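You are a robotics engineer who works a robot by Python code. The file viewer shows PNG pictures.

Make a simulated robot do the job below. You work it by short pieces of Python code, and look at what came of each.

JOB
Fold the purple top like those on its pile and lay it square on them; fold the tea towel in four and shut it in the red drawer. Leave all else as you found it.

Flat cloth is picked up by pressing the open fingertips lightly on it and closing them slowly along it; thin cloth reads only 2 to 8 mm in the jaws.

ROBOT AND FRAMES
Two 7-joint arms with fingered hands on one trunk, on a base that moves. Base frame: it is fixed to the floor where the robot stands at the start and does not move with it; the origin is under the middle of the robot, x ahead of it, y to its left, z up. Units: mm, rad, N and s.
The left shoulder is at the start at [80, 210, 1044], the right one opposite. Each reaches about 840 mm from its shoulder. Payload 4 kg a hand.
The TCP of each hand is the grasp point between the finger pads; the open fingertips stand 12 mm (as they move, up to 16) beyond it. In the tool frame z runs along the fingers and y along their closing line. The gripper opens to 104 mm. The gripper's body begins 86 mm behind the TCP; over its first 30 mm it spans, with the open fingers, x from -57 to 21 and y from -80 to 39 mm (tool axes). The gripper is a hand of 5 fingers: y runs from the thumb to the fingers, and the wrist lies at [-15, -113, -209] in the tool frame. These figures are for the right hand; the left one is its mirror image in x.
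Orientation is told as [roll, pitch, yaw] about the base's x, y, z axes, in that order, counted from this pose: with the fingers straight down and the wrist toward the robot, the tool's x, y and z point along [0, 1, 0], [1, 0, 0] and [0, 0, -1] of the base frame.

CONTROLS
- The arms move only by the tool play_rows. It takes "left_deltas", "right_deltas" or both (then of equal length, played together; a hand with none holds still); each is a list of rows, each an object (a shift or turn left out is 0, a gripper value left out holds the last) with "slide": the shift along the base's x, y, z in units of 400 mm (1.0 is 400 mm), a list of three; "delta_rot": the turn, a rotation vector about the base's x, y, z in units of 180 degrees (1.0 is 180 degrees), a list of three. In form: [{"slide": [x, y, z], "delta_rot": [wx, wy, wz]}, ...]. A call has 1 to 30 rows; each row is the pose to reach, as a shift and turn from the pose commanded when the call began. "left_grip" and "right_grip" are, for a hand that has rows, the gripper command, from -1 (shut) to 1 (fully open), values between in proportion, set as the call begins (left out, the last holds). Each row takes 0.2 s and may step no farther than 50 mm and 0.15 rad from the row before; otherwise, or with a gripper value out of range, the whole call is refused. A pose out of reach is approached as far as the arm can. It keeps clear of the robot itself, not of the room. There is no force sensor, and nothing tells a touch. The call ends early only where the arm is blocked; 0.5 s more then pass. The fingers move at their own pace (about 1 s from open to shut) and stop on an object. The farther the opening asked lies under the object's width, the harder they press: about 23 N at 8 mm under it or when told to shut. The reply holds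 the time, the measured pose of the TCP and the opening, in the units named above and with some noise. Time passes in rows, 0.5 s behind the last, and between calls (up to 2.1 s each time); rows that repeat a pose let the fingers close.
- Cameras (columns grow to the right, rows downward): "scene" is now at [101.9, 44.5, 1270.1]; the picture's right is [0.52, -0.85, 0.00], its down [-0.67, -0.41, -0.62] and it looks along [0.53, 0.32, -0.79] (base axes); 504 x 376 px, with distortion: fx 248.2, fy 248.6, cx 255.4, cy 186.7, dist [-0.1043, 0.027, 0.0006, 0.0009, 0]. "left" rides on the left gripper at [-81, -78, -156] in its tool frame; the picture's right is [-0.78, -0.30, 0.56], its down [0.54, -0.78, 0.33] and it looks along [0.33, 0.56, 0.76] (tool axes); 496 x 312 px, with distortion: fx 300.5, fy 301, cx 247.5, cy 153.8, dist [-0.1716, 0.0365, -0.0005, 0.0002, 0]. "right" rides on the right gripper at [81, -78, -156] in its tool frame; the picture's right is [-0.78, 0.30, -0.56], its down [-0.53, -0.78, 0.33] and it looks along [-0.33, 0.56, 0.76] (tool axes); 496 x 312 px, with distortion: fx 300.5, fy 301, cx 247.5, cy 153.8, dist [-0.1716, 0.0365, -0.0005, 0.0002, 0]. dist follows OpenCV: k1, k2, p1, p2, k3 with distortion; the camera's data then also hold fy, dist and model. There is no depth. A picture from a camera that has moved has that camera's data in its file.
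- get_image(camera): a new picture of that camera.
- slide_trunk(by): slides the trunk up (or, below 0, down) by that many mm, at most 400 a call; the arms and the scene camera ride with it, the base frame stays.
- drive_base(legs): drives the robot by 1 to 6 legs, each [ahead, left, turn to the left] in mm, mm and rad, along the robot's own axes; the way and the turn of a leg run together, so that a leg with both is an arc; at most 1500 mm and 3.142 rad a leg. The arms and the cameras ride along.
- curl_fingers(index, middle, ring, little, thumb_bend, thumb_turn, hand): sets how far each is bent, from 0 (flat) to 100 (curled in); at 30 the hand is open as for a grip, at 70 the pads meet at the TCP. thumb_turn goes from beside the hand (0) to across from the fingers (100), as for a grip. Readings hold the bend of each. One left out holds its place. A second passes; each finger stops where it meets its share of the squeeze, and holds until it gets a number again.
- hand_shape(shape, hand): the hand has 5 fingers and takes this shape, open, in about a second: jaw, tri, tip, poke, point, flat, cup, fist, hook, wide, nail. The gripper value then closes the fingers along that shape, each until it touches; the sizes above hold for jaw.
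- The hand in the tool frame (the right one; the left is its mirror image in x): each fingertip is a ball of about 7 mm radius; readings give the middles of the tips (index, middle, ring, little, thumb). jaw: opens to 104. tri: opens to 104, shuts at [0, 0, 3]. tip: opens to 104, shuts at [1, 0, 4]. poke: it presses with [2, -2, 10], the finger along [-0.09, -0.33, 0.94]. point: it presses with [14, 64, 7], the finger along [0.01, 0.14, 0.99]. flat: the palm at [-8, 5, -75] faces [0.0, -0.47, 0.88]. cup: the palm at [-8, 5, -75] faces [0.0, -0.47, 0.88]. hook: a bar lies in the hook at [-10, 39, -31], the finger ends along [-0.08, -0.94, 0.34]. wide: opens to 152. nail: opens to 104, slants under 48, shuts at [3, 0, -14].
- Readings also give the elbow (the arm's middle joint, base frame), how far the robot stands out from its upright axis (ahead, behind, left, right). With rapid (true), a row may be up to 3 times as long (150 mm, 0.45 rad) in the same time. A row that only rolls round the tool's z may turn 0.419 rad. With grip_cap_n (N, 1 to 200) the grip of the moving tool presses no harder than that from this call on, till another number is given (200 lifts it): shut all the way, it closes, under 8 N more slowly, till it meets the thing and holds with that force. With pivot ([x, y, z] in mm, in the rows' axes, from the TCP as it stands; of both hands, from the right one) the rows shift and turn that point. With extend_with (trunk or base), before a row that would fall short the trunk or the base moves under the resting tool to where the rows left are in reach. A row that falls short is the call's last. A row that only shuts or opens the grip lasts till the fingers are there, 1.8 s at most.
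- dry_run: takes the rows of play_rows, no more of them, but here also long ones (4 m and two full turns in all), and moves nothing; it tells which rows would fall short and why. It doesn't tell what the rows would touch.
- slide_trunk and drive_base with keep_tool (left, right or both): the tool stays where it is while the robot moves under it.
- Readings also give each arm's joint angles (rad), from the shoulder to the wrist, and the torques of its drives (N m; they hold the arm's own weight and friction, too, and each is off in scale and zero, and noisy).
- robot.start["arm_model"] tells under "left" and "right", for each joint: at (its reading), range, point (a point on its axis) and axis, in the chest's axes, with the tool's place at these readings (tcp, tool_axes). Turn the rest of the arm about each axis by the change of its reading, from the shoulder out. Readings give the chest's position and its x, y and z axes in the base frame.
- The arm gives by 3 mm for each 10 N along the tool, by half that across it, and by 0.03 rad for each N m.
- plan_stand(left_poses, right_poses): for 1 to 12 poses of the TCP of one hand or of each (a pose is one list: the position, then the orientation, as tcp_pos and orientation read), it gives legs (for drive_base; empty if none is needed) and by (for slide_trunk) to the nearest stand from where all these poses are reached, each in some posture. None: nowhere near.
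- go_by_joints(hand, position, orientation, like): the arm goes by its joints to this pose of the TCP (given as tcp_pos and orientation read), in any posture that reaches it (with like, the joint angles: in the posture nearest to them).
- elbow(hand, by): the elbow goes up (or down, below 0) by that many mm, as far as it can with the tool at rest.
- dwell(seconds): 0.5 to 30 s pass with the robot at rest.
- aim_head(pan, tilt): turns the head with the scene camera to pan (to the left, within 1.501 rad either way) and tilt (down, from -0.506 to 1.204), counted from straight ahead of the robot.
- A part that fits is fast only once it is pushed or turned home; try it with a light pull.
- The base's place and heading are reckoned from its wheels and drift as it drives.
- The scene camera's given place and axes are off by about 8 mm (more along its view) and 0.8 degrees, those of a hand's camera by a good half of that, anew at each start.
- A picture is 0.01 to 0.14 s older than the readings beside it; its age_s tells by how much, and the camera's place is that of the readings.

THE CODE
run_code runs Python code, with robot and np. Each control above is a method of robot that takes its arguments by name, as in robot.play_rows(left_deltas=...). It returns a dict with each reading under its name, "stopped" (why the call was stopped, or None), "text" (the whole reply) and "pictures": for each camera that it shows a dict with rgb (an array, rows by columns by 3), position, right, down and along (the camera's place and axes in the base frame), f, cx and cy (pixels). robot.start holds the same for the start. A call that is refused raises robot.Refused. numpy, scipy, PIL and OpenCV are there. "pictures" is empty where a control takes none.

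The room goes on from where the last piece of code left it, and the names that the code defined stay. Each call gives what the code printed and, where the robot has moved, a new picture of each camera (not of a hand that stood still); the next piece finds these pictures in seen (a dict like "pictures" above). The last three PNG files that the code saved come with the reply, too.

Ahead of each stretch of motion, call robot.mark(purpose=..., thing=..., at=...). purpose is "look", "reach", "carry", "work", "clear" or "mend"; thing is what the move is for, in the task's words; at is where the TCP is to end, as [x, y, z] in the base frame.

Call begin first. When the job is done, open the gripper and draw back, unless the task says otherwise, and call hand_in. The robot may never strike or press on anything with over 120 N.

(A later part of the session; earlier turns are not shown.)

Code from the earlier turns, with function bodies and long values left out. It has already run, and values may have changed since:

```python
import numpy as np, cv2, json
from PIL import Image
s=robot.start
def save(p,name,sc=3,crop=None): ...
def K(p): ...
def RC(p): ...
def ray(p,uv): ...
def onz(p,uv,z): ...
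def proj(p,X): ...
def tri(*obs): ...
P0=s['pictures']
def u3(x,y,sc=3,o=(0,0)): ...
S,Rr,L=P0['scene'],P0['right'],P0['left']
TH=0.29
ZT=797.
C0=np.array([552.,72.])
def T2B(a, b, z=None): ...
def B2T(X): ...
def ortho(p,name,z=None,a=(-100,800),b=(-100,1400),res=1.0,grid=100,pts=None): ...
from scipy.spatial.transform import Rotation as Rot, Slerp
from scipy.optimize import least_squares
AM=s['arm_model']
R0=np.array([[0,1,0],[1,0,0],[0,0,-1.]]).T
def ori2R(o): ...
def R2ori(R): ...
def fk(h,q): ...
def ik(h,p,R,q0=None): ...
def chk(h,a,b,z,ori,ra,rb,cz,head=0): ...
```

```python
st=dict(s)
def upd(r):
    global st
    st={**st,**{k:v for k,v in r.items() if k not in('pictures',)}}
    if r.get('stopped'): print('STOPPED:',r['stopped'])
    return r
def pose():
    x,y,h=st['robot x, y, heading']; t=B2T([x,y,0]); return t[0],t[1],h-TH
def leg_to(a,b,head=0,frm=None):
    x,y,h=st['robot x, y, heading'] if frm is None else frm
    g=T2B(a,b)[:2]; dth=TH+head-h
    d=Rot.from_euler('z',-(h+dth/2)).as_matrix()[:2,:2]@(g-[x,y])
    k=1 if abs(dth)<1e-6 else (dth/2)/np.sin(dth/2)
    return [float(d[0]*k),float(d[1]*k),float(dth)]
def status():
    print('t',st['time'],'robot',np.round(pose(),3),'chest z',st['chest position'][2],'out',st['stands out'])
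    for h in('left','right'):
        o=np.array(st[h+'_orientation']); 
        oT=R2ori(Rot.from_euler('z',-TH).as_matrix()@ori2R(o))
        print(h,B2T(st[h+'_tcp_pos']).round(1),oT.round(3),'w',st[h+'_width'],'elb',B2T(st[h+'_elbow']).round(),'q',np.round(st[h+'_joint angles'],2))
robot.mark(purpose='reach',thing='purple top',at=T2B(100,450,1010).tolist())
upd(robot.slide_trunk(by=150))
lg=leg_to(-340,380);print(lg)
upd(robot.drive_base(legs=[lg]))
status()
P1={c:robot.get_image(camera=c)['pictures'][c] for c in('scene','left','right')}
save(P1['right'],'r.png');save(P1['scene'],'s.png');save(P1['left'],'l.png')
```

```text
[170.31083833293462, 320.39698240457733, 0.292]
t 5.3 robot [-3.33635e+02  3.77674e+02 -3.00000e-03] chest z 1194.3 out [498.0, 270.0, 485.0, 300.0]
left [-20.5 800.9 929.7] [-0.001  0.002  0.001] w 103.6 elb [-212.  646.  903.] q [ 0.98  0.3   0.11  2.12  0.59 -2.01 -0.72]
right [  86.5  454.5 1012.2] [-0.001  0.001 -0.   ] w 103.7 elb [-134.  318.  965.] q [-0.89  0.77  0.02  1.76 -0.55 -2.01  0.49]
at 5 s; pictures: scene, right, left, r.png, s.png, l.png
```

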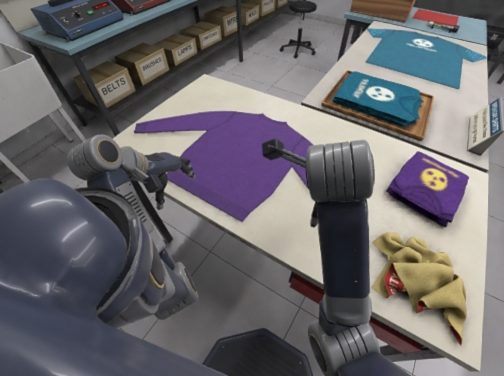

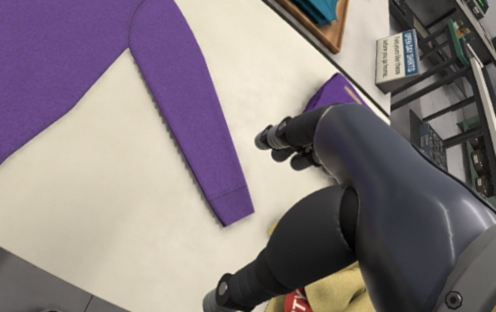

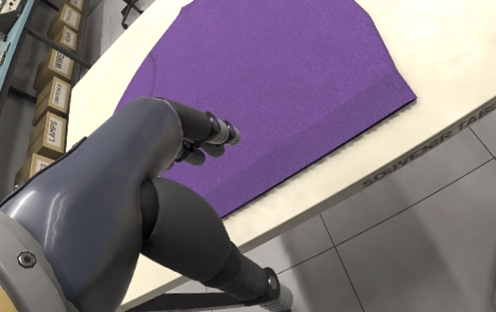

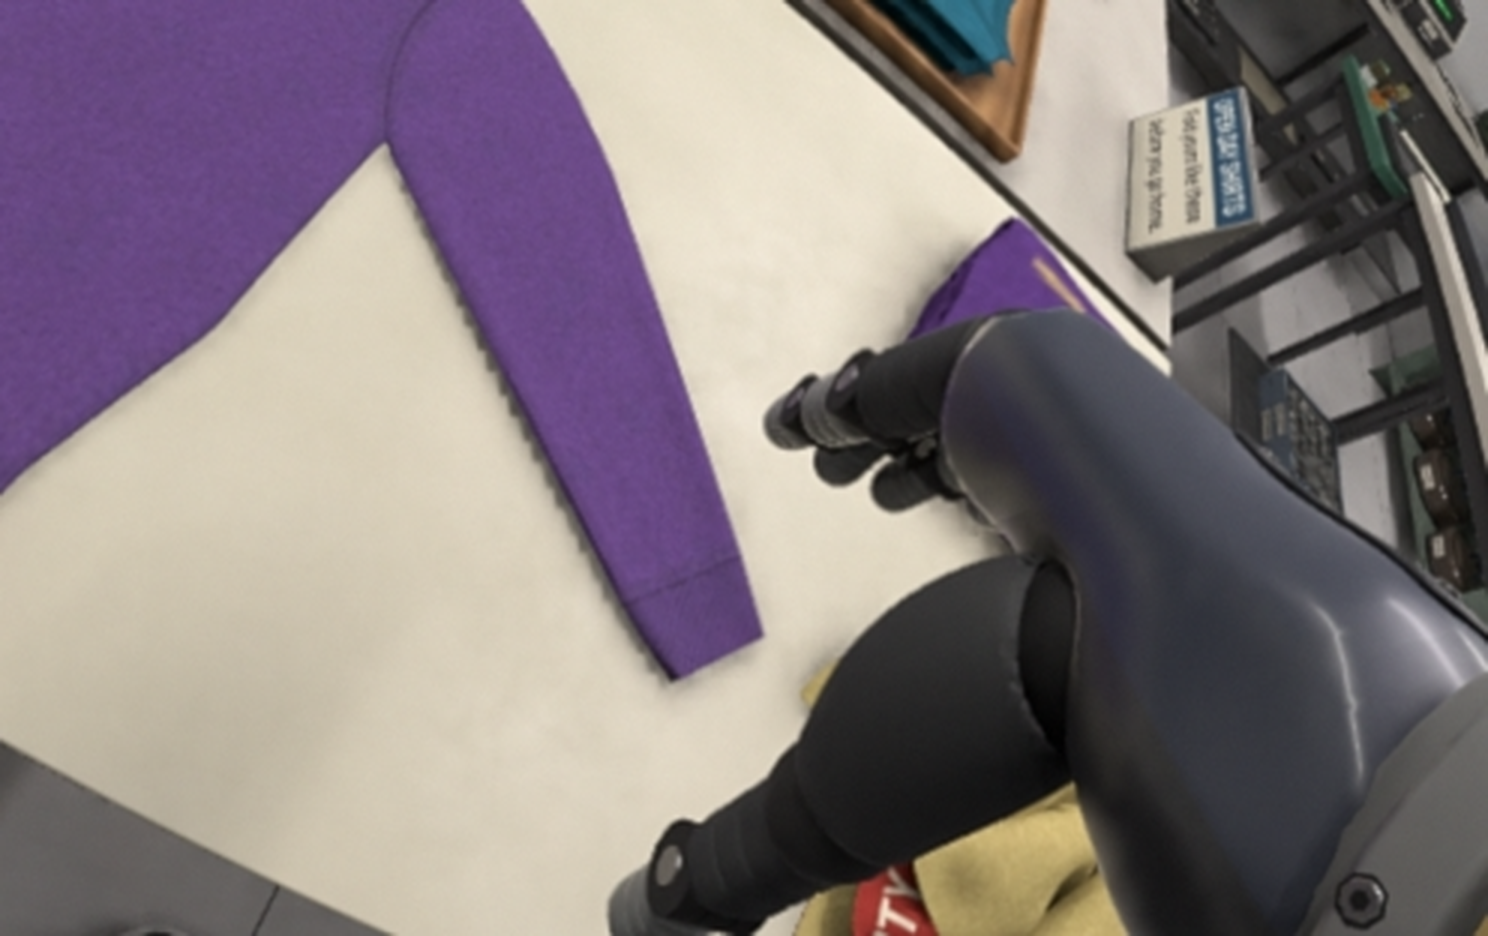

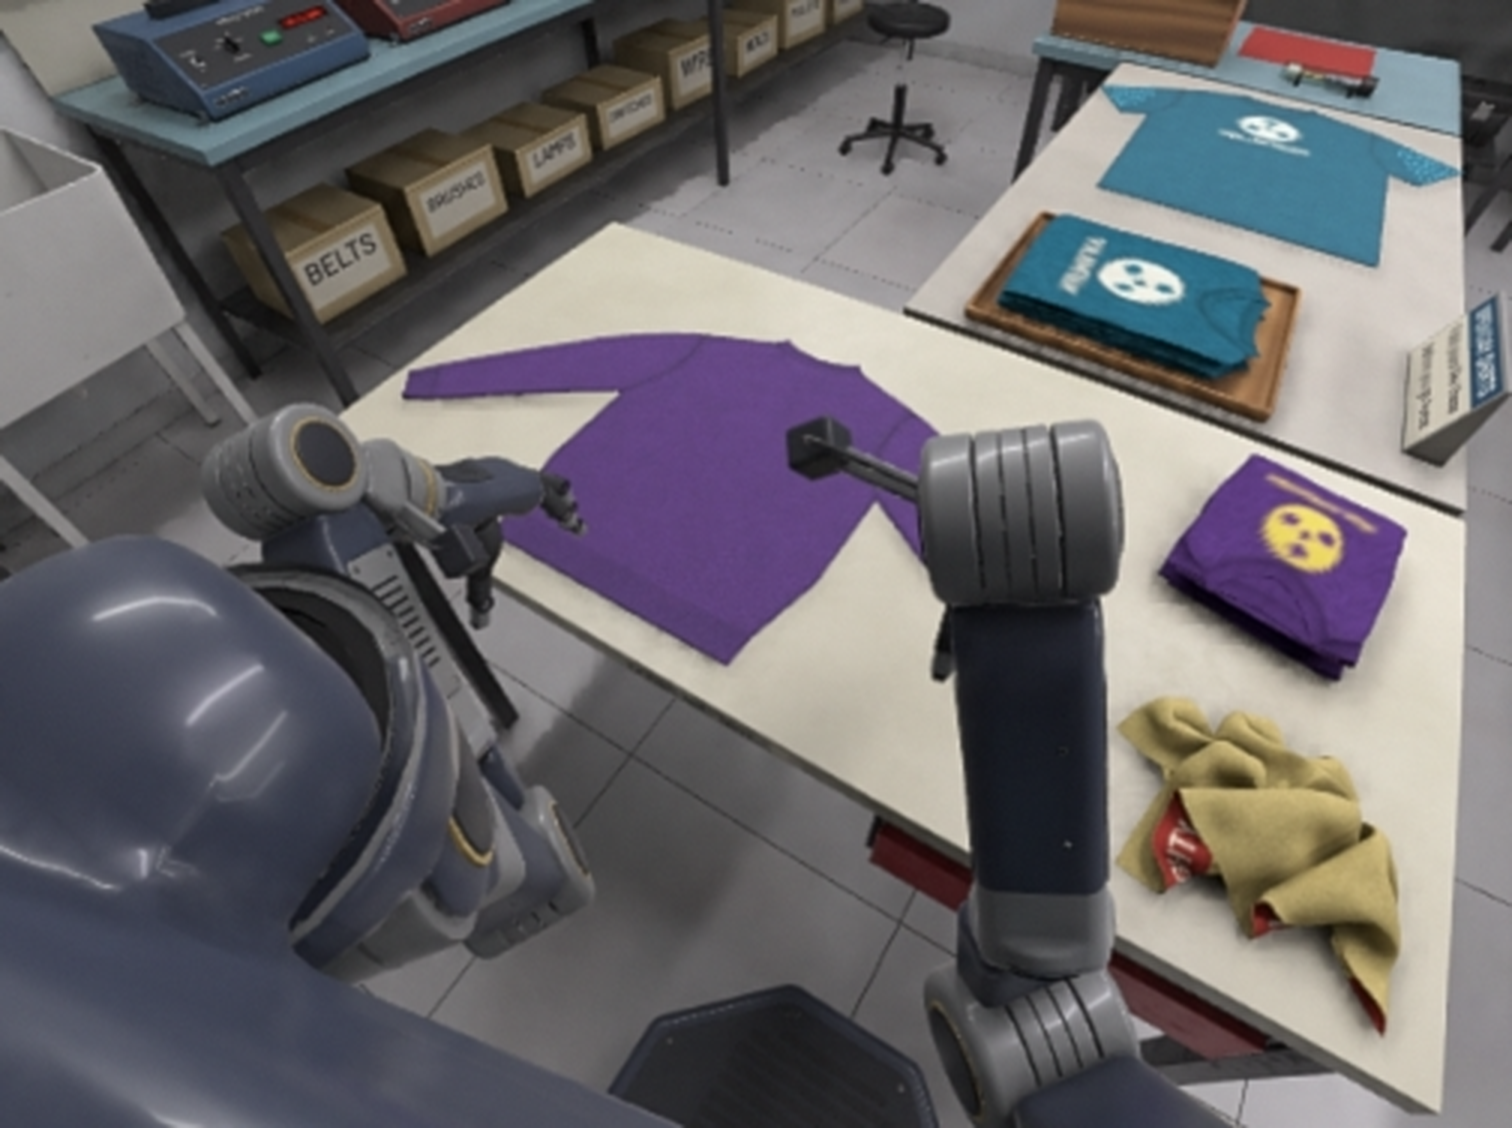

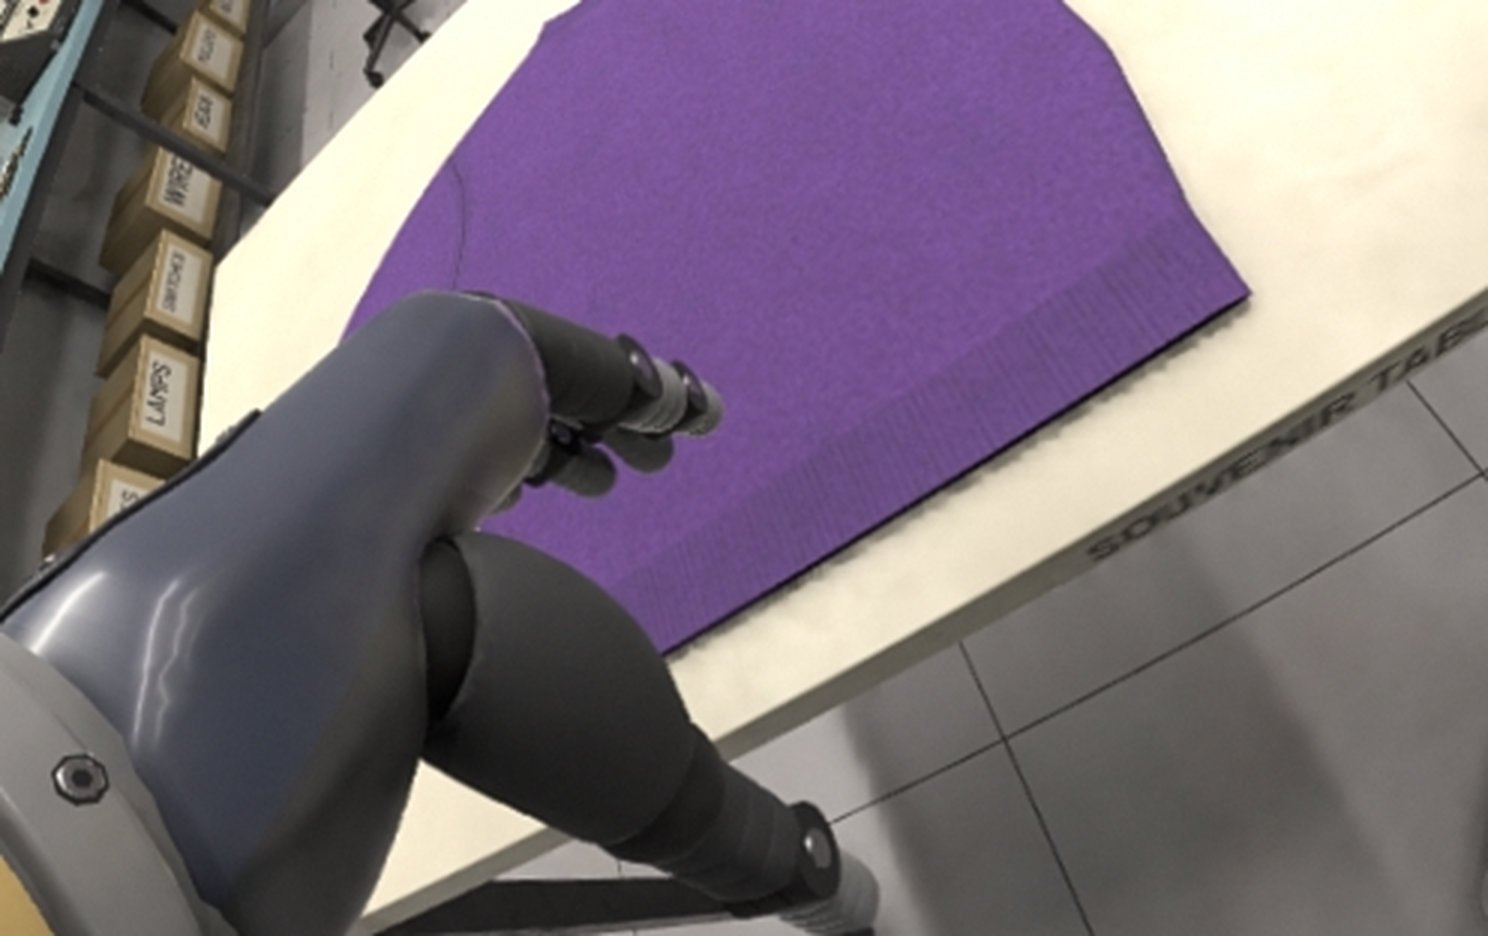

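```python
np.set_printoptions(suppress=True,linewidth=160)
S1,R1,L1=P1['scene'],P1['right'],P1['left']
def tT(*o):
    X,e=tri(*o); return B2T(X).round(1),np.round(e,1)
print('armpit',tT((S1,u3(877,501)),(R1,u3(386,142))),tT((S,u3(531,251)),(L,u3(106,331)),(S1,u3(877,501)),(R1,u3(386,142))))
print('hem R',tT((S1,u3(727,665)),(L1,u3(1251,294))),tT((S,u3(393,378)),(L1,u3(1251,294))))
print('cuff',tT((R1,u3(675,681)),(L,u3(415,64))),tT((R1,u3(675,681)),(S,u3(673,355))))
print('side kink',tT((R1,u3(214,329)),(L1,u3(1108,48))))
print('corner',tT((S1,u3(1441,1113)),(Rr,u3(757,333))))
print('pile FL',tT((S1,u3(1254,456)),(R1,u3(1016,217)),(S,u3(849,153))))
print('pile logo',tT((S1,u3(1300,538)),(S,u3(888,196))))
print('pile FR',tT((S1,u3(1407,530)),(S,u3(978,179))))
print('pile NL',tT((S1,u3(1167,557)),(S,u3(779,233))))
print('pile NR',tT((S1,u3(1356,664)),(S,u3(938,271))))
print('pile NR low',tT((S1,u3(1339,680)),(S,u3(930,291))))
def avg(cam,n=6):
    ps=[robot.get_image(camera=cam)['pictures'][cam] for _ in range(n)]
    p=dict(ps[0]); p['rgb']=np.mean([q['rgb'] for q in ps],0)
    for k in('position','right','down','along'): p[k]=np.mean([q[k] for q in ps],0)
    return p
S1=avg('scene')
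def gam(p,g=0.6):
    q=dict(p); q['rgb']=255*(np.asarray(p['rgb'])/255.)**g; return q
save(gam(S1),'a.png',10,(375,140,485,240))
save(gam(S),'b.png',12,(250,40,340,105))
ortho(gam(S1,.7),'o.png',z=845,a=(300,700),b=(0,400),res=.4,grid=50);
```

```text
armpit (array([254.8, 597.8, 868.5]), array([2.3, 2.3])) (array([314.1, 613.2, 800.7]), array([5.3, 3. , 5.1, 4.7]))
hem R (array([ 56.6, 649.4, 789.6]), array([0.7, 0.7])) (array([ 59.5, 647.9, 786.8]), array([2.1, 2.1]))
cuff (array([146.4, 368.4, 804.1]), array([0.4, 0.4])) (array([151.3, 363.5, 797.8]), array([3.2, 3.2]))
side kink (array([185.7, 622. , 787. ]), array([4.3, 4.3]))
corner (array([ 17.2, -11.6, 775. ]), array([3.3, 3.3]))
pile FL (array([567.1, 260.5, 848.9]), array([3.6, 5.1, 2.6]))
pile logo (array([480.4, 193.4, 839.4]), array([1.3, 1.3]))
pile FR (array([555.3,  87.8, 843.6]), array([0.9, 0.9]))
pile NL (array([399.6, 312. , 814.4]), array([0.8, 0.8]))
pile NR (array([362.2, 113.4, 816.7]), array([0.3, 0.3]))
pile NR low (array([351.8, 117.7, 796.6]), array([0.9, 0.9]))
at 5 s; pictures: a.png, b.png, o.png
```

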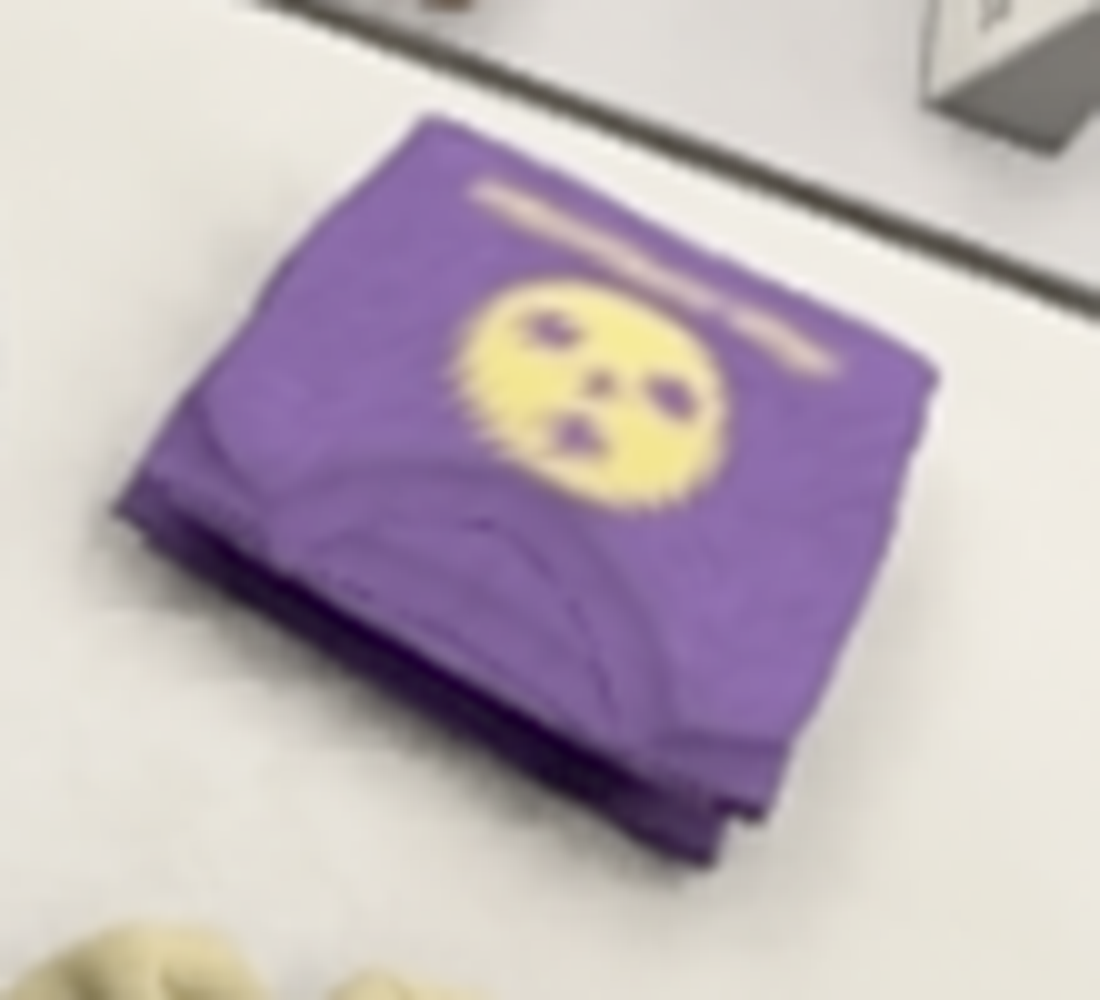

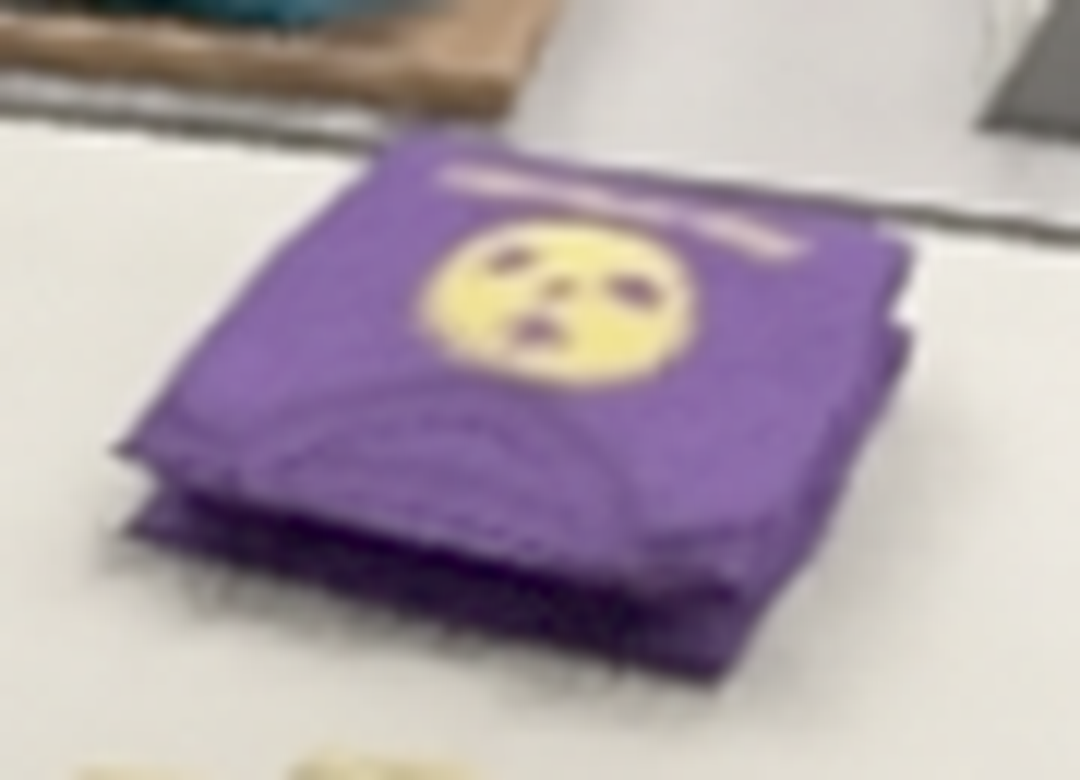

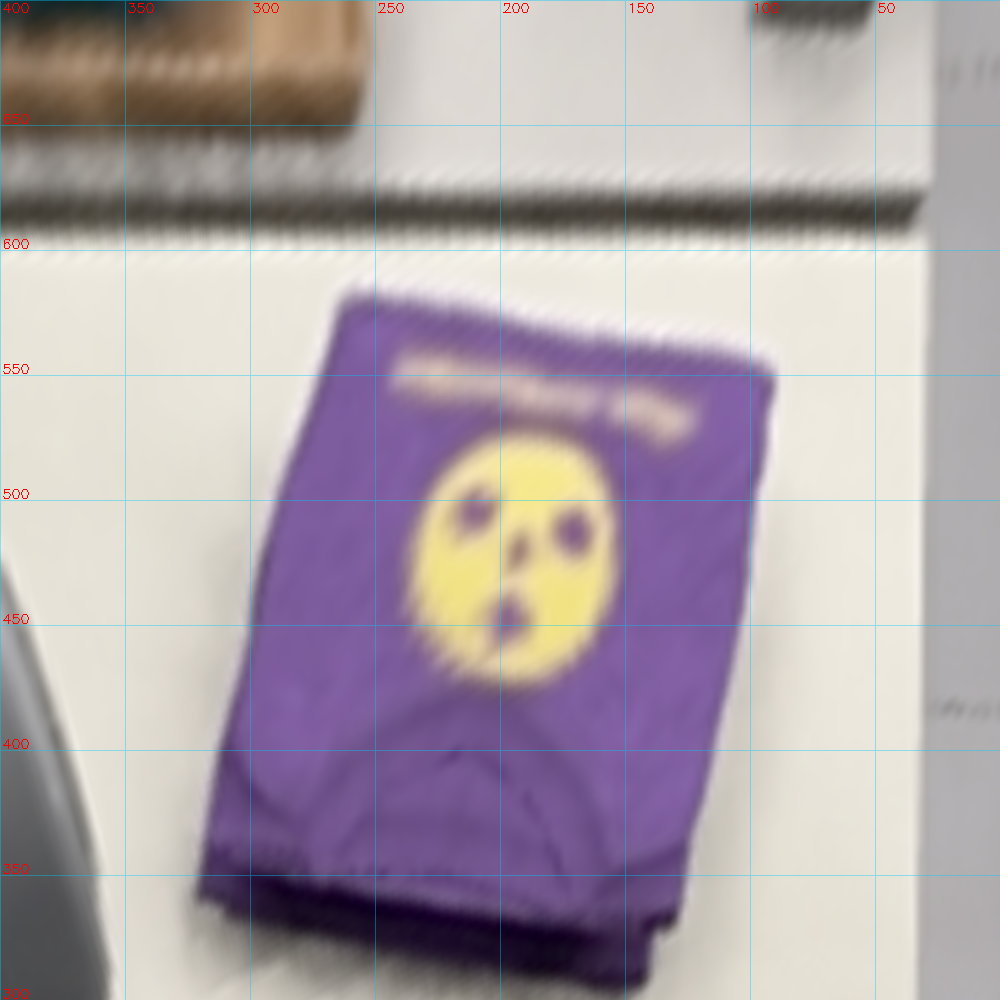

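```python
def corr(p,d,base=None):
    q=dict(p); R=RC(p); pos=np.array(p['position'],float)+R.T@d[:3]; R=Rot.from_rotvec(d[3:]).as_matrix()@R
    if base is not None:
        Rz=Rot.from_euler('z',base[2]).as_matrix(); c=np.array([120,340,0.])
        pos=Rz@(pos-c)+c+[base[0],base[1],base[3]]; R=R@Rz.T
    q['position']=pos; q['right'],q['down'],q['along']=R; return q
cams={'S':(S,0,0),'L':(L,1,0),'R':(Rr,2,0),'S1':(P1['scene'],0,1),'L1':(L1,1,1),'R1':(R1,2,1)}
obs=[('c',dict(S=(531,251),L=(106,331),S1=(877,501),R1=(386,142))),
('c',dict(S=(393,378),S1=(727,665),L1=(1251,294))),
('c',dict(S=(673,355),L=(415,64),R1=(675,681))),
('c',dict(S=(716,337),R1=(764,635))),
('t',dict(R=(757,333),S1=(1441,1113))),
('t',dict(S=(293,116),S1=(614,222))),
('c',dict(S=(295,228),S1=(619,391))),
('c',dict(S=(455,166),S1=(789,341),L1=(546,20))),
('c',dict(S=(519,171),S1=(859,367))),
('c',dict(S=(76,270),S1=(402,399))),
('f',dict(S=(709,717),L=(1037,584),R=(7,467))),
('f',dict(S1=(628,757),L1=(1003,740))),
('f',dict(S=(878,813),L=(1322,416),R=(303,647))),
('x',dict(R=(659,201),S1=(1383,1033))),
('x',dict(S=(903,621),R=(399,437))),
('x',dict(S=(778,580),L=(1062,116),R=(116,315))),
('x',dict(S=(768,565),L=(1019,95),R=(88,270))),
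('x',dict(S1=(1254,456),R1=(1016,217),S=(849,153))),
('x',dict(S1=(1300,538),S=(888,196))),
('x',dict(S1=(1267,417),R1=(1014,158),S=(876,148))),
]
def tipsB(r,h): return np.array(r[h+'_tcp_pos'])+np.array(r[h+'_fingertips'])@ori2R(r[h+'_orientation']).T
tl,tr=tipsB(s,'left'),tipsB(s,'right')
known=[('R',tr[0],(787,423)),('R',tr[1],(840,463)),('R',tr[2],(893,488)),('L',tl[0],(698,410)),('L',tl[1],(650,450)),('L',tl[2],(590,476)),('S',tl[4],(480,620)),('S',tl[0],(580,528))]
for c,X,uv in known: print(c,((proj(cams[c][0],X)[0]+.5)*3-.5).round(),uv)
X0=np.array([tri(*[(cams[c][0],u3(*uv)) for c,uv in o.items()])[0] for _,o in obs])
def res(x):
    D=x[:18].reshape(3,6); bs=x[18:22]; zt=x[22]; X=x[23:].reshape(-1,3)
    cc={k:corr(p,D[i],bs if j else None) for k,(p,i,j) in cams.items()}
    r=[]
    for (ty,o),Y in zip(obs,X):
        for c,uv in o.items(): r+=list((proj(cc[c],Y)[0]-u3(*uv))/0.8)
        if ty=='c': r.append((Y[2]-zt-4)/2)
        if ty=='t': r.append((Y[2]-zt)/.5)
        if ty=='f': r.append(Y[2]/1)
    for c,Y,uv in known: r+=list((proj(cc[c],Y)[0]-u3(*uv))/2.)
    r+=list(D[0]/[5,5,8,.01,.01,.01])+list(D[1]/[3,3,4,.006,.006,.006])+list(D[2]/[3,3,4,.006,.006,.006])+list(bs/[6,6,.01,1])
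    return np.array(r)
sol=least_squares(res,np.r_[np.zeros(22),795,X0.ravel()],loss='soft_l1',x_scale='jac')
x=sol.x;print(x[:18].reshape(3,6).round(4),x[18:23].round(4),np.sqrt(np.mean(sol.fun**2)))
print(np.sqrt(np.diag(np.linalg.inv(sol.jac.T@sol.jac)))[22])
for Y in x[23:].reshape(-1,3): print(B2T(Y).round(1))
```

```text
R [781. 408.] (787, 423)
R [829. 449.] (840, 463)
R [889. 481.] (893, 488)
L [700. 420.] (698, 410)
L [656. 457.] (650, 450)
L [594. 483.] (590, 476)
S [472. 618.] (480, 620)
S [571. 527.] (580, 528)
[[ 2.0886 -1.5854 -7.579   0.0026  0.009  -0.0057]
 [-0.3446  1.9108 -2.6613 -0.0019 -0.0072  0.0051]
 [-1.136  -0.6679 -2.2898 -0.0102  0.0051 -0.0022]] [  3.8064  -2.0599  -0.003   -0.0425 796.8347] 0.592970795587475
3.5085720600789947
[316.3 615.7 800.4]
[ 51.9 645.3 800.9]
[152.8 368.6 801. ]
[196.7 331.7 801. ]
[  4.8   2.2 796.8]
[ 683.7 1295.9  796.8]
[320.3 992.3 800.5]
[529.7 855.8 801.1]
[526.9 744.9 800.9]
[ 162.9 1243.3  801. ]
[127.9 378.4   0. ]
[132.2 990.2  -0. ]
[26.5 46.2 -0.1]
[ 33.5  49.7 805.6]
[ 10.6  83.3 614.6]
[  5.6 212.5 651.9]
[  7.7 223.9 676.4]
[567.7 261.3 849. ]
[464.4 194.  848.3]
[705.6 243.4 810.1]
at 5 s; pictures: none, as the robot has not moved
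```

```python
DC={'scene':x[0:6].copy(),'left':x[6:12].copy(),'right':x[12:18].copy()}
def pic(cam,n=3): return corr(avg(cam,n),DC[cam])
ims=[ortho(pic(c),None,z=801,a=(-50,700),b=(0,1350),grid=0) for c in('scene','left','right')]
ortho(pic('scene'),'o.png',z=801,a=(-50,700),b=(0,1350),grid=50)
ortho(pic('left'),'o2.png',z=801,a=(-50,700),b=(0,1350),grid=50)
ortho(pic('right'),'o3.png',z=801,a=(-50,700),b=(0,1350),grid=50);
```

```text
at 5 s; pictures: o.png, o2.png, o3.png
```

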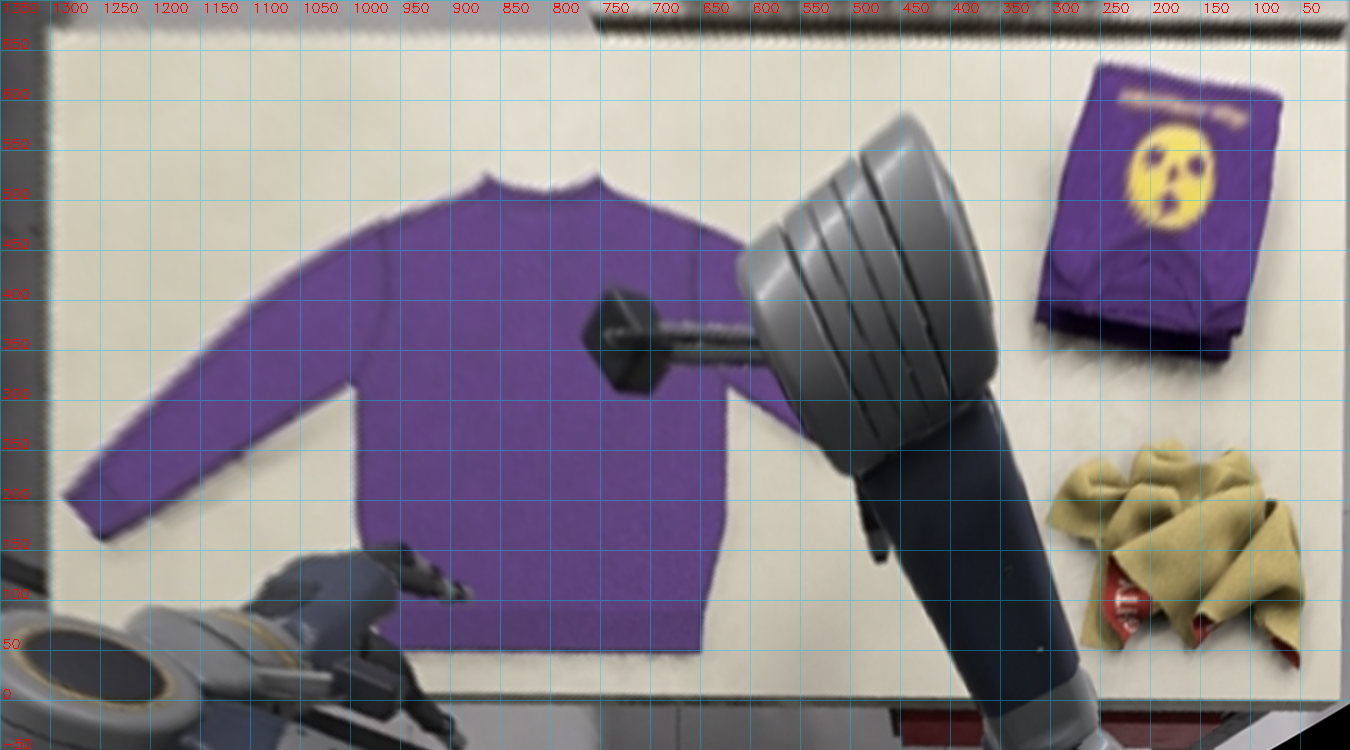

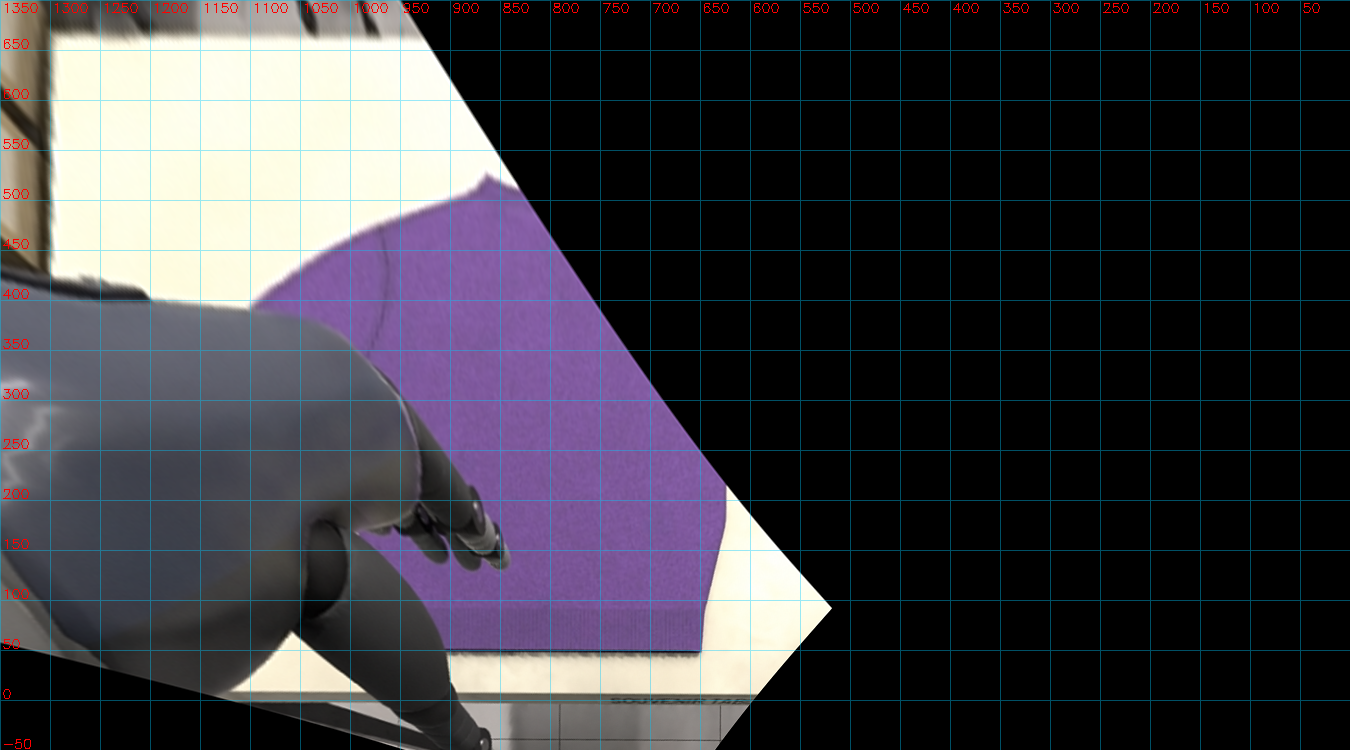

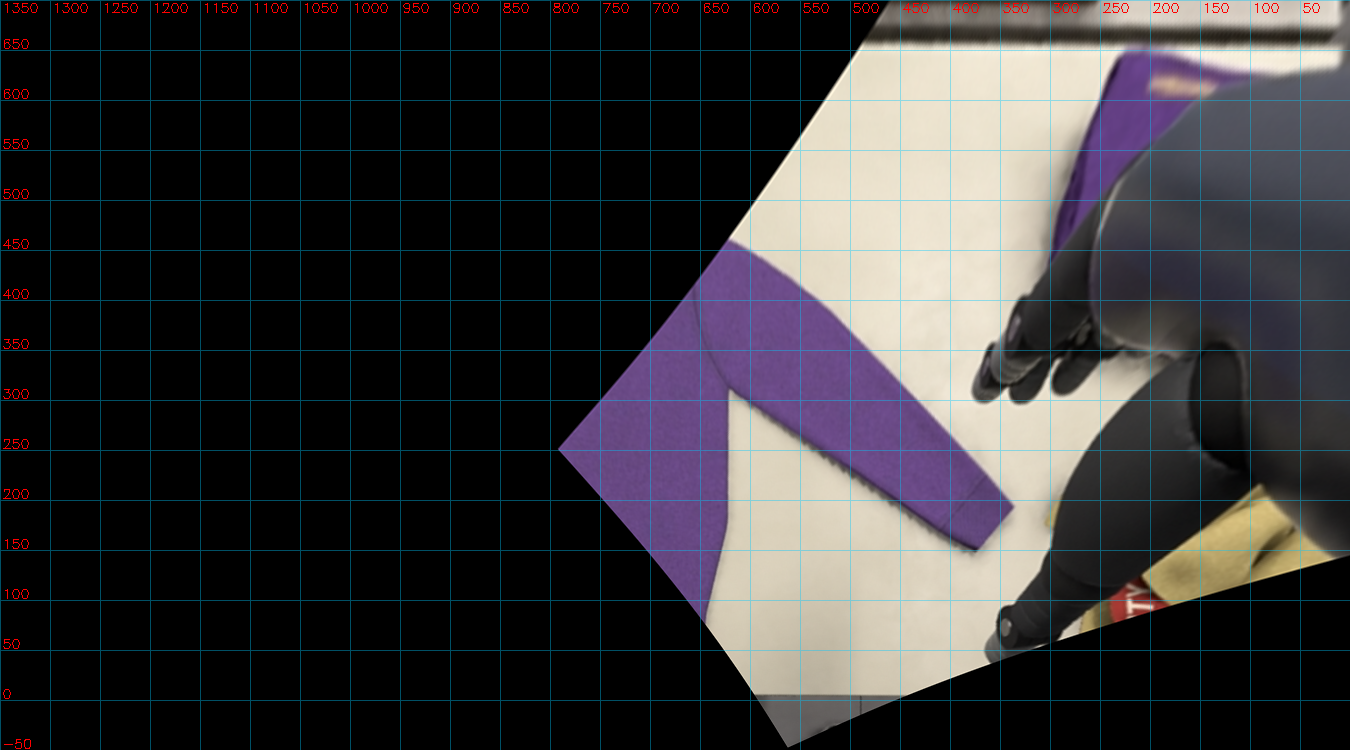

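```python
RZT=Rot.from_euler('z',TH).as_matrix()
def RT(yaw=0,pitch=0,roll=0):
    # tool rotation in base frame: tilt in the hand's own heading first, then yaw (table frame)
    return RZT@ori2R([roll,pitch,yaw])
cmd={h:(np.array(st[h+'_tcp_pos']),ori2R(st[h+'_orientation'])) for h in('left','right')}
def sync():
    for h in('left','right'): cmd[h]=(np.array(st[h+'_tcp_pos']),ori2R(st[h+'_orientation']))
def W(a,b,z,yaw=0,pitch=0,roll=0): return (T2B(a,b,z),RT(yaw,pitch,roll))
def rows(h,ps):
    p0,Ra=cmd[h]
    return [{'slide':((p-p0)/400).tolist(),'delta_rot':(Rot.from_matrix(R@Ra.T).as_rotvec()/np.pi).tolist()} for p,R in ps]
def virt(ps,stand):
    x,y,h=st['robot x, y, heading']; g=T2B(stand[0],stand[1]); Rz=Rot.from_euler('z',h-(TH+stand[2])).as_matrix()
    dz=st['chest position'][2]-stand[3] if len(stand)>3 else 0
    return [(Rz@(p-[g[0],g[1],0])+[x,y,dz],Rz@R) for p,R in ps]
def dry(L=None,R=None,stand=None):
    kw={}
    for h,ps in(('left',L),('right',R)):
        if ps: kw[h+'_deltas']=rows(h,virt(ps,stand) if stand else ps)
    try: return robot.dry_run(**kw)['text']
    except robot.Refused as e: return 'REF '+str(e)
def arc(A,B,h,n,yaw0,yaw1=None,pitch=0,roll=0):
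    A=np.array(A,float);B=np.array(B,float);yaw1=yaw0 if yaw1 is None else yaw1;out=[]
    for t in np.linspace(0,1,n+1)[1:]:
        u=(1-np.cos(np.pi*t))/2; P=A+(B-A)*u; P[2]+=h*np.sin(np.pi*t)
        out.append(W(*P,yaw0+(yaw1-yaw0)*u,pitch,roll))
    return out
for stand in [(-270,808,0),(-270,700,0),(-280,680,.3),(-280,600,.5)]:
  for yl,yr in[(-1.3,.8),(-1.3,.3),(-.6,.5)]:
    Rp=[W(405,570,900,yr),W(405,570,810,yr)]+arc((405,570,810),(405,850,825),120,6,yr)
    Lp=[W(85,660,900,yl),W(85,660,810,yl)]+arc((85,660,810),(85,762,820),45,6,yl)
    print(stand,yl,yr,dry(Lp,Rp,stand))
```

```text
(-270, 808, 0) -1.3 0.8 left hand would fall short: row 1 (row 1: the arm would meet the other arm; short by 17.0 mm and 0.035 rad; the last pose is in reach with the trunk moved by 100.0 mm; with extend_with the robot looks for a place from which the rows are in reach)
left fingertips at the last pose, as now bent (base frame): [[503.0, 341.0, 818.0], [518.0, 349.0, 817.0], [533.0, 357.0, 821.0], [544.0, 367.0, 840.0], [446.0, 443.0, 819.0]]
right fingertips at the last pose, as now bent (base frame): [[781.0, 622.0, 821.0], [796.0, 615.0, 820.0], [811.0, 607.0, 824.0], [823.0, 598.0, 843.0], [731.0, 516.0, 822.0]]
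(-270, 808, 0) -1.3 0.3 left hand would fall short: row 1, 2 (row 1: the arm would meet the other arm; short by 44.0 mm and 0.105 rad; the last pose is in reach with the trunk moved by 100.0 mm; with extend_with the robot looks for a place from which the rows are in reach)
left fingertips at the last pose, as now bent (base frame): [[503.0, 341.0, 818.0], [518.0, 349.0, 817.0], [533.0, 357.0, 821.0], [544.0, 367.0, 840.0], [446.0, 443.0, 819.0]]
right fingertips at the last pose, as now bent (base frame): [[804.0, 605.0, 821.0], [814.0, 592.0, 820.0], [823.0, 577.0, 824.0], [830.0, 564.0, 843.0], [710.0, 535.0, 822.0]]
(-270, 808, 0) -0.6 0.5 left hand would fall short: row 1, 5 (row 1: the arm would meet the other arm; short by 18.0 mm and 0.017 rad; the last pose is in reach with the trunk moved by 50.0 mm; with extend_with the robot looks for a place from which the rows are in reach)
left fingertips at the last pose, as now bent (base frame): [[531.0, 370.0, 818.0], [537.0, 385.0, 817.0], [543.0, 401.0, 821.0], [545.0, 416.0, 840.0], [422.0, 411.0, 819.0]]
right fingertips at the last pose, as now bent (base frame): [[796.0, 613.0, 821.0], [808.0, 602.0, 820.0], [820.0, 590.0, 824.0], [830.0, 578.0, 843.0], [717.0, 526.0, 822.0]]
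(-270, 700, 0) -1.3 0.8 right hand would fall short: row 8 (row 8: joint 4 at its end (1 is at the shoulder); short by 22.0 mm and 0.0 rad; the last pose is in reach with the trunk moved by -50.0 mm; with extend_with the robot looks for a place from which the rows are in reach)
left fingertips at the last pose, as now bent (base frame): [[473.0, 444.0, 818.0], [488.0, 452.0, 817.0], [503.0, 461.0, 821.0], [514.0, 471.0, 840.0], [416.0, 547.0, 819.0]]
right fingertips at the last pose, as now bent (base frame): [[750.0, 726.0, 821.0], [765.0, 719.0, 820.0], [780.0, 711.0, 824.0], [793.0, 702.0, 843.0], [701.0, 619.0, 822.0]]
(-270, 700, 0) -1.3 0.3 every row is in reach
left fingertips at the last pose, as now bent (base frame): [[473.0, 444.0, 818.0], [488.0, 452.0, 817.0], [503.0, 461.0, 821.0], [514.0, 471.0, 840.0], [416.0, 547.0, 819.0]]
right fingertips at the last pose, as now bent (base frame): [[773.0, 709.0, 821.0], [783.0, 695.0, 820.0], [793.0, 681.0, 824.0], [800.0, 667.0, 843.0], [679.0, 639.0, 822.0]]
(-270, 700, 0) -0.6 0.5 every row is in reach
left fingertips at the last pose, as now bent (base frame): [[500.0, 473.0, 818.0], [507.0, 489.0, 817.0], [513.0, 505.0, 821.0], [515.0, 520.0, 840.0], [391.0, 515.0, 819.0]]
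right fingertips at the last pose, as now bent (base frame): [[765.0, 717.0, 821.0], [778.0, 706.0, 820.0], [790.0, 694.0, 824.0], [799.0, 682.0, 843.0], [687.0, 630.0, 822.0]]
(-280, 680, 0.3) -1.3 0.8 every row is in reach
left fingertips at the last pose, as now bent (base frame): [[499.0, 356.0, 818.0], [516.0, 360.0, 817.0], [533.0, 363.0, 821.0], [546.0, 370.0, 840.0], [475.0, 471.0, 819.0]]
right fingertips at the last pose, as now bent (base frame): [[847.0, 543.0, 821.0], [860.0, 532.0, 820.0], [872.0, 520.0, 824.0], [881.0, 508.0, 843.0], [769.0, 456.0, 822.0]]
(-280, 680, 0.3) -1.3 0.3 left hand would fall short: row 1 (row 1: the arm would meet the other arm; short by 13.0 mm and 0.035 rad; the last pose is in reach with the trunk moved by 100.0 mm; with extend_with the robot looks for a place from which the rows are in reach)
left fingertips at the last pose, as now bent (base frame): [[499.0, 356.0, 818.0], [516.0, 360.0, 817.0], [533.0, 363.0, 821.0], [546.0, 370.0, 840.0], [475.0, 471.0, 819.0]]
right fingertips at the last pose, as now bent (base frame): [[864.0, 520.0, 821.0], [870.0, 504.0, 820.0], [875.0, 488.0, 824.0], [877.0, 473.0, 843.0], [754.0, 481.0, 822.0]]
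(-280, 680, 0.3) -0.6 0.5 every row is in reach
left fingertips at the last pose, as now bent (base frame): [[534.0, 376.0, 818.0], [545.0, 389.0, 817.0], [555.0, 402.0, 821.0], [562.0, 416.0, 840.0], [442.0, 448.0, 819.0]]
right fingertips at the last pose, as now bent (base frame): [[859.0, 530.0, 821.0], [868.0, 516.0, 820.0], [876.0, 501.0, 824.0], [881.0, 486.0, 843.0], [758.0, 470.0, 822.0]]
(-280, 600, 0.5) -1.3 0.8 every row is in reach
left fingertips at the last pose, as now bent (base frame): [[512.0, 360.0, 818.0], [530.0, 360.0, 817.0], [547.0, 360.0, 821.0], [561.0, 363.0, 840.0], [512.0, 477.0, 819.0]]
right fingertips at the last pose, as now bent (base frame): [[891.0, 473.0, 821.0], [901.0, 460.0, 820.0], [910.0, 445.0, 824.0], [917.0, 432.0, 843.0], [797.0, 403.0, 822.0]]
(-280, 600, 0.5) -1.3 0.3 every row is in reach
left fingertips at the last pose, as now bent (base frame): [[512.0, 360.0, 818.0], [530.0, 360.0, 817.0], [547.0, 360.0, 821.0], [561.0, 363.0, 840.0], [512.0, 477.0, 819.0]]
right fingertips at the last pose, as now bent (base frame): [[903.0, 447.0, 821.0], [905.0, 430.0, 820.0], [907.0, 413.0, 824.0], [906.0, 398.0, 843.0], [787.0, 431.0, 822.0]]
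(-280, 600, 0.5) -0.6 0.5 every row is in reach
left fingertips at the last pose, as now bent (base frame): [[551.0, 372.0, 818.0], [564.0, 383.0, 817.0], [577.0, 394.0, 821.0], [586.0, 406.0, 840.0], [475.0, 461.0, 819.0]]
right fingertips at the last pose, as now bent (base frame): [[900.0, 458.0, 821.0], [905.0, 442.0, 820.0], [910.0, 426.0, 824.0], [913.0, 411.0, 843.0], [789.0, 419.0, 822.0]]
at 5 s; pictures: scene
```

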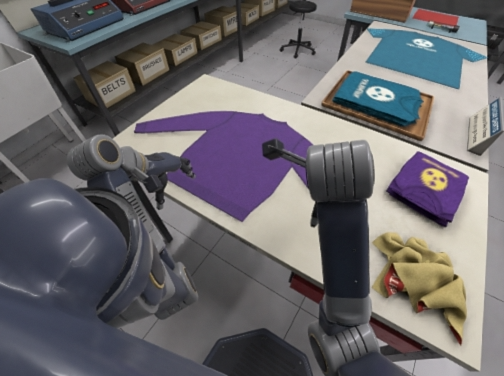

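```python
from scipy.interpolate import CubicSpline, PchipInterpolator
def dens(h,wps,n=None,step=40,rs=0.12):
    # flowing path from the commanded pose through waypoints; returns poses
    P=np.array([cmd[h][0]]+[w[0] for w in wps]); Rs=Rot.from_matrix(np.array([cmd[h][1]]+[w[1] for w in wps]))
    d=np.maximum(np.linalg.norm(np.diff(P,axis=0),axis=1)/step,(Rs[1:]*Rs[:-1].inv()).magnitude()/rs)+1e-3
    t=np.r_[0,np.cumsum(d)]; f=PchipInterpolator(t,P); sl=Slerp(t,Rs)
    m=n or max(1,int(np.ceil(t[-1])))
    while True:
        tt=np.linspace(0,t[-1],m+1); tt[-1]=t[-1]; Q=f(tt); Rq=sl(np.clip(tt,0,t[-1]))
        if n or (np.linalg.norm(np.diff(Q,axis=0),axis=1).max()<48 and (Rq[1:]*Rq[:-1].inv()).magnitude().max()<.145): break
        m+=1
    return [(Q[i],Rq[i].as_matrix()) for i in range(1,m+1)]
def g(w): return float(np.clip(w/52-1,-1,1))
def play(L=None,R=None,gl=None,gr=None,**kw):
    n=max(len(L or []),len(R or []))
    if L is None and gl is not None: L=[cmd['left']]*max(n,1)
    if R is None and gr is not None: R=[cmd['right']]*max(n,1)
    n=max(len(L or []),len(R or []))
    if L: L=L+[L[-1]]*(n-len(L))
    if R: R=R+[R[-1]]*(n-len(R))
    for i in range(0,n,30):
        k=dict(kw)
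        for h,ps,gg in(('left',L,gl),('right',R,gr)):
            if ps:
                k[h+'_deltas']=rows(h,ps[i:i+30])
                if gg is not None: k[h+'_grip']=g(gg)
        r=upd(robot.play_rows(**k))
        bad=False
        for h,ps in(('left',L),('right',R)):
            if ps:
                cmd[h]=ps[i:i+30][-1]; e=np.linalg.norm(cmd[h][0]-r[h+'_tcp_pos'])
                if e>8: print('OFF',h,round(e,1)); bad=True
        if r['stopped'] or bad:
            print(r['text'][:600])
            if r['stopped']: sync(); raise RuntimeError('stopped')
    return r
def go(L=None,R=None,gl=None,gr=None,step=40,rs=.12,**kw):
    a=dens('left',L,step=step,rs=rs) if L else None; b=dens('right',R,step=step,rs=rs) if R else None
    if a and b:
        n=max(len(a),len(b)); a=dens('left',L,n,step,rs); b=dens('right',R,n,step,rs)
    return play(a,b,gl,gr,**kw)
def carry_cmd(before):
    # keep the commanded poses with the robot when base or trunk moves
    (x0,y0,h0),z0=before; x,y,h=st['robot x, y, heading']; Rz=Rot.from_euler('z',h-h0).as_matrix()
    sync()
def drive(*goals,**kw):
    legs=[];frm=None
    for a,b,hd in goals:
        legs.append(leg_to(a,b,hd,frm)); q=T2B(a,b); frm=(q[0],q[1],TH+hd)
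    r=upd(robot.drive_base(legs=legs,**kw)); sync(); return r
def mark(p,t,w): robot.mark(purpose=p,thing=t,at=[float(v) for v in (w[0] if isinstance(w,tuple) else w)])
mark('reach','purple top',W(405,570,860))
drive((-270,720,.1))
upd(robot.aim_head(pan=0.0,tilt=0.98))
status()
```

```text
t 9.2 robot [-275.597  730.928    0.103] chest z 1193.8 out [498.0, 270.0, 484.0, 300.0]
left [  -4.9 1180.8  929.6] [-0.002  0.003  0.104] w 103.6 elb [-181. 1007.  902.] q [ 0.97  0.3   0.11  2.12  0.59 -2.01 -0.72]
right [ 136.3  847.2 1010.7] [-0.001  0.003  0.106] w 103.7 elb [-67. 691. 966.] q [-0.88  0.77  0.02  1.76 -0.55 -2.01  0.49]
at 9 s; pictures: scene, right, left
```

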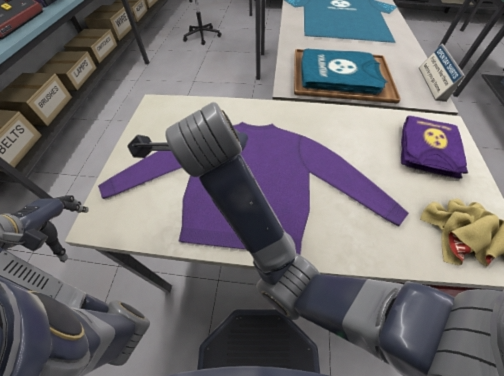

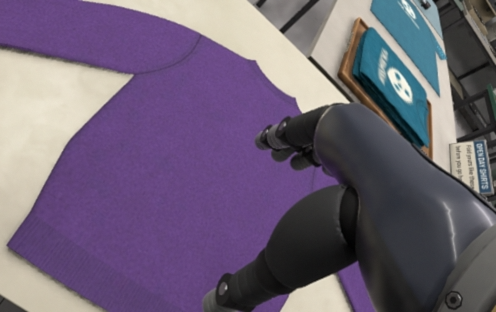

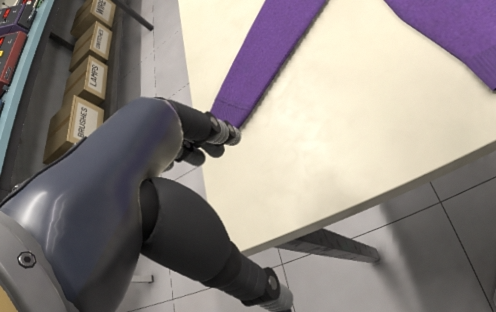

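```python
P2={c:pic(c) for c in('scene','left','right')}
ortho(P2['scene'],'o.png',z=801,a=(-50,700),b=(0,1350),grid=50)
ortho(P2['left'],'o2.png',z=801,a=(-50,700),b=(600,1350),grid=50)
ortho(P2['right'],'o3.png',z=801,a=(-50,700),b=(300,1350),grid=50);
```

```text
at 9 s; pictures: o.png, o2.png, o3.png
```

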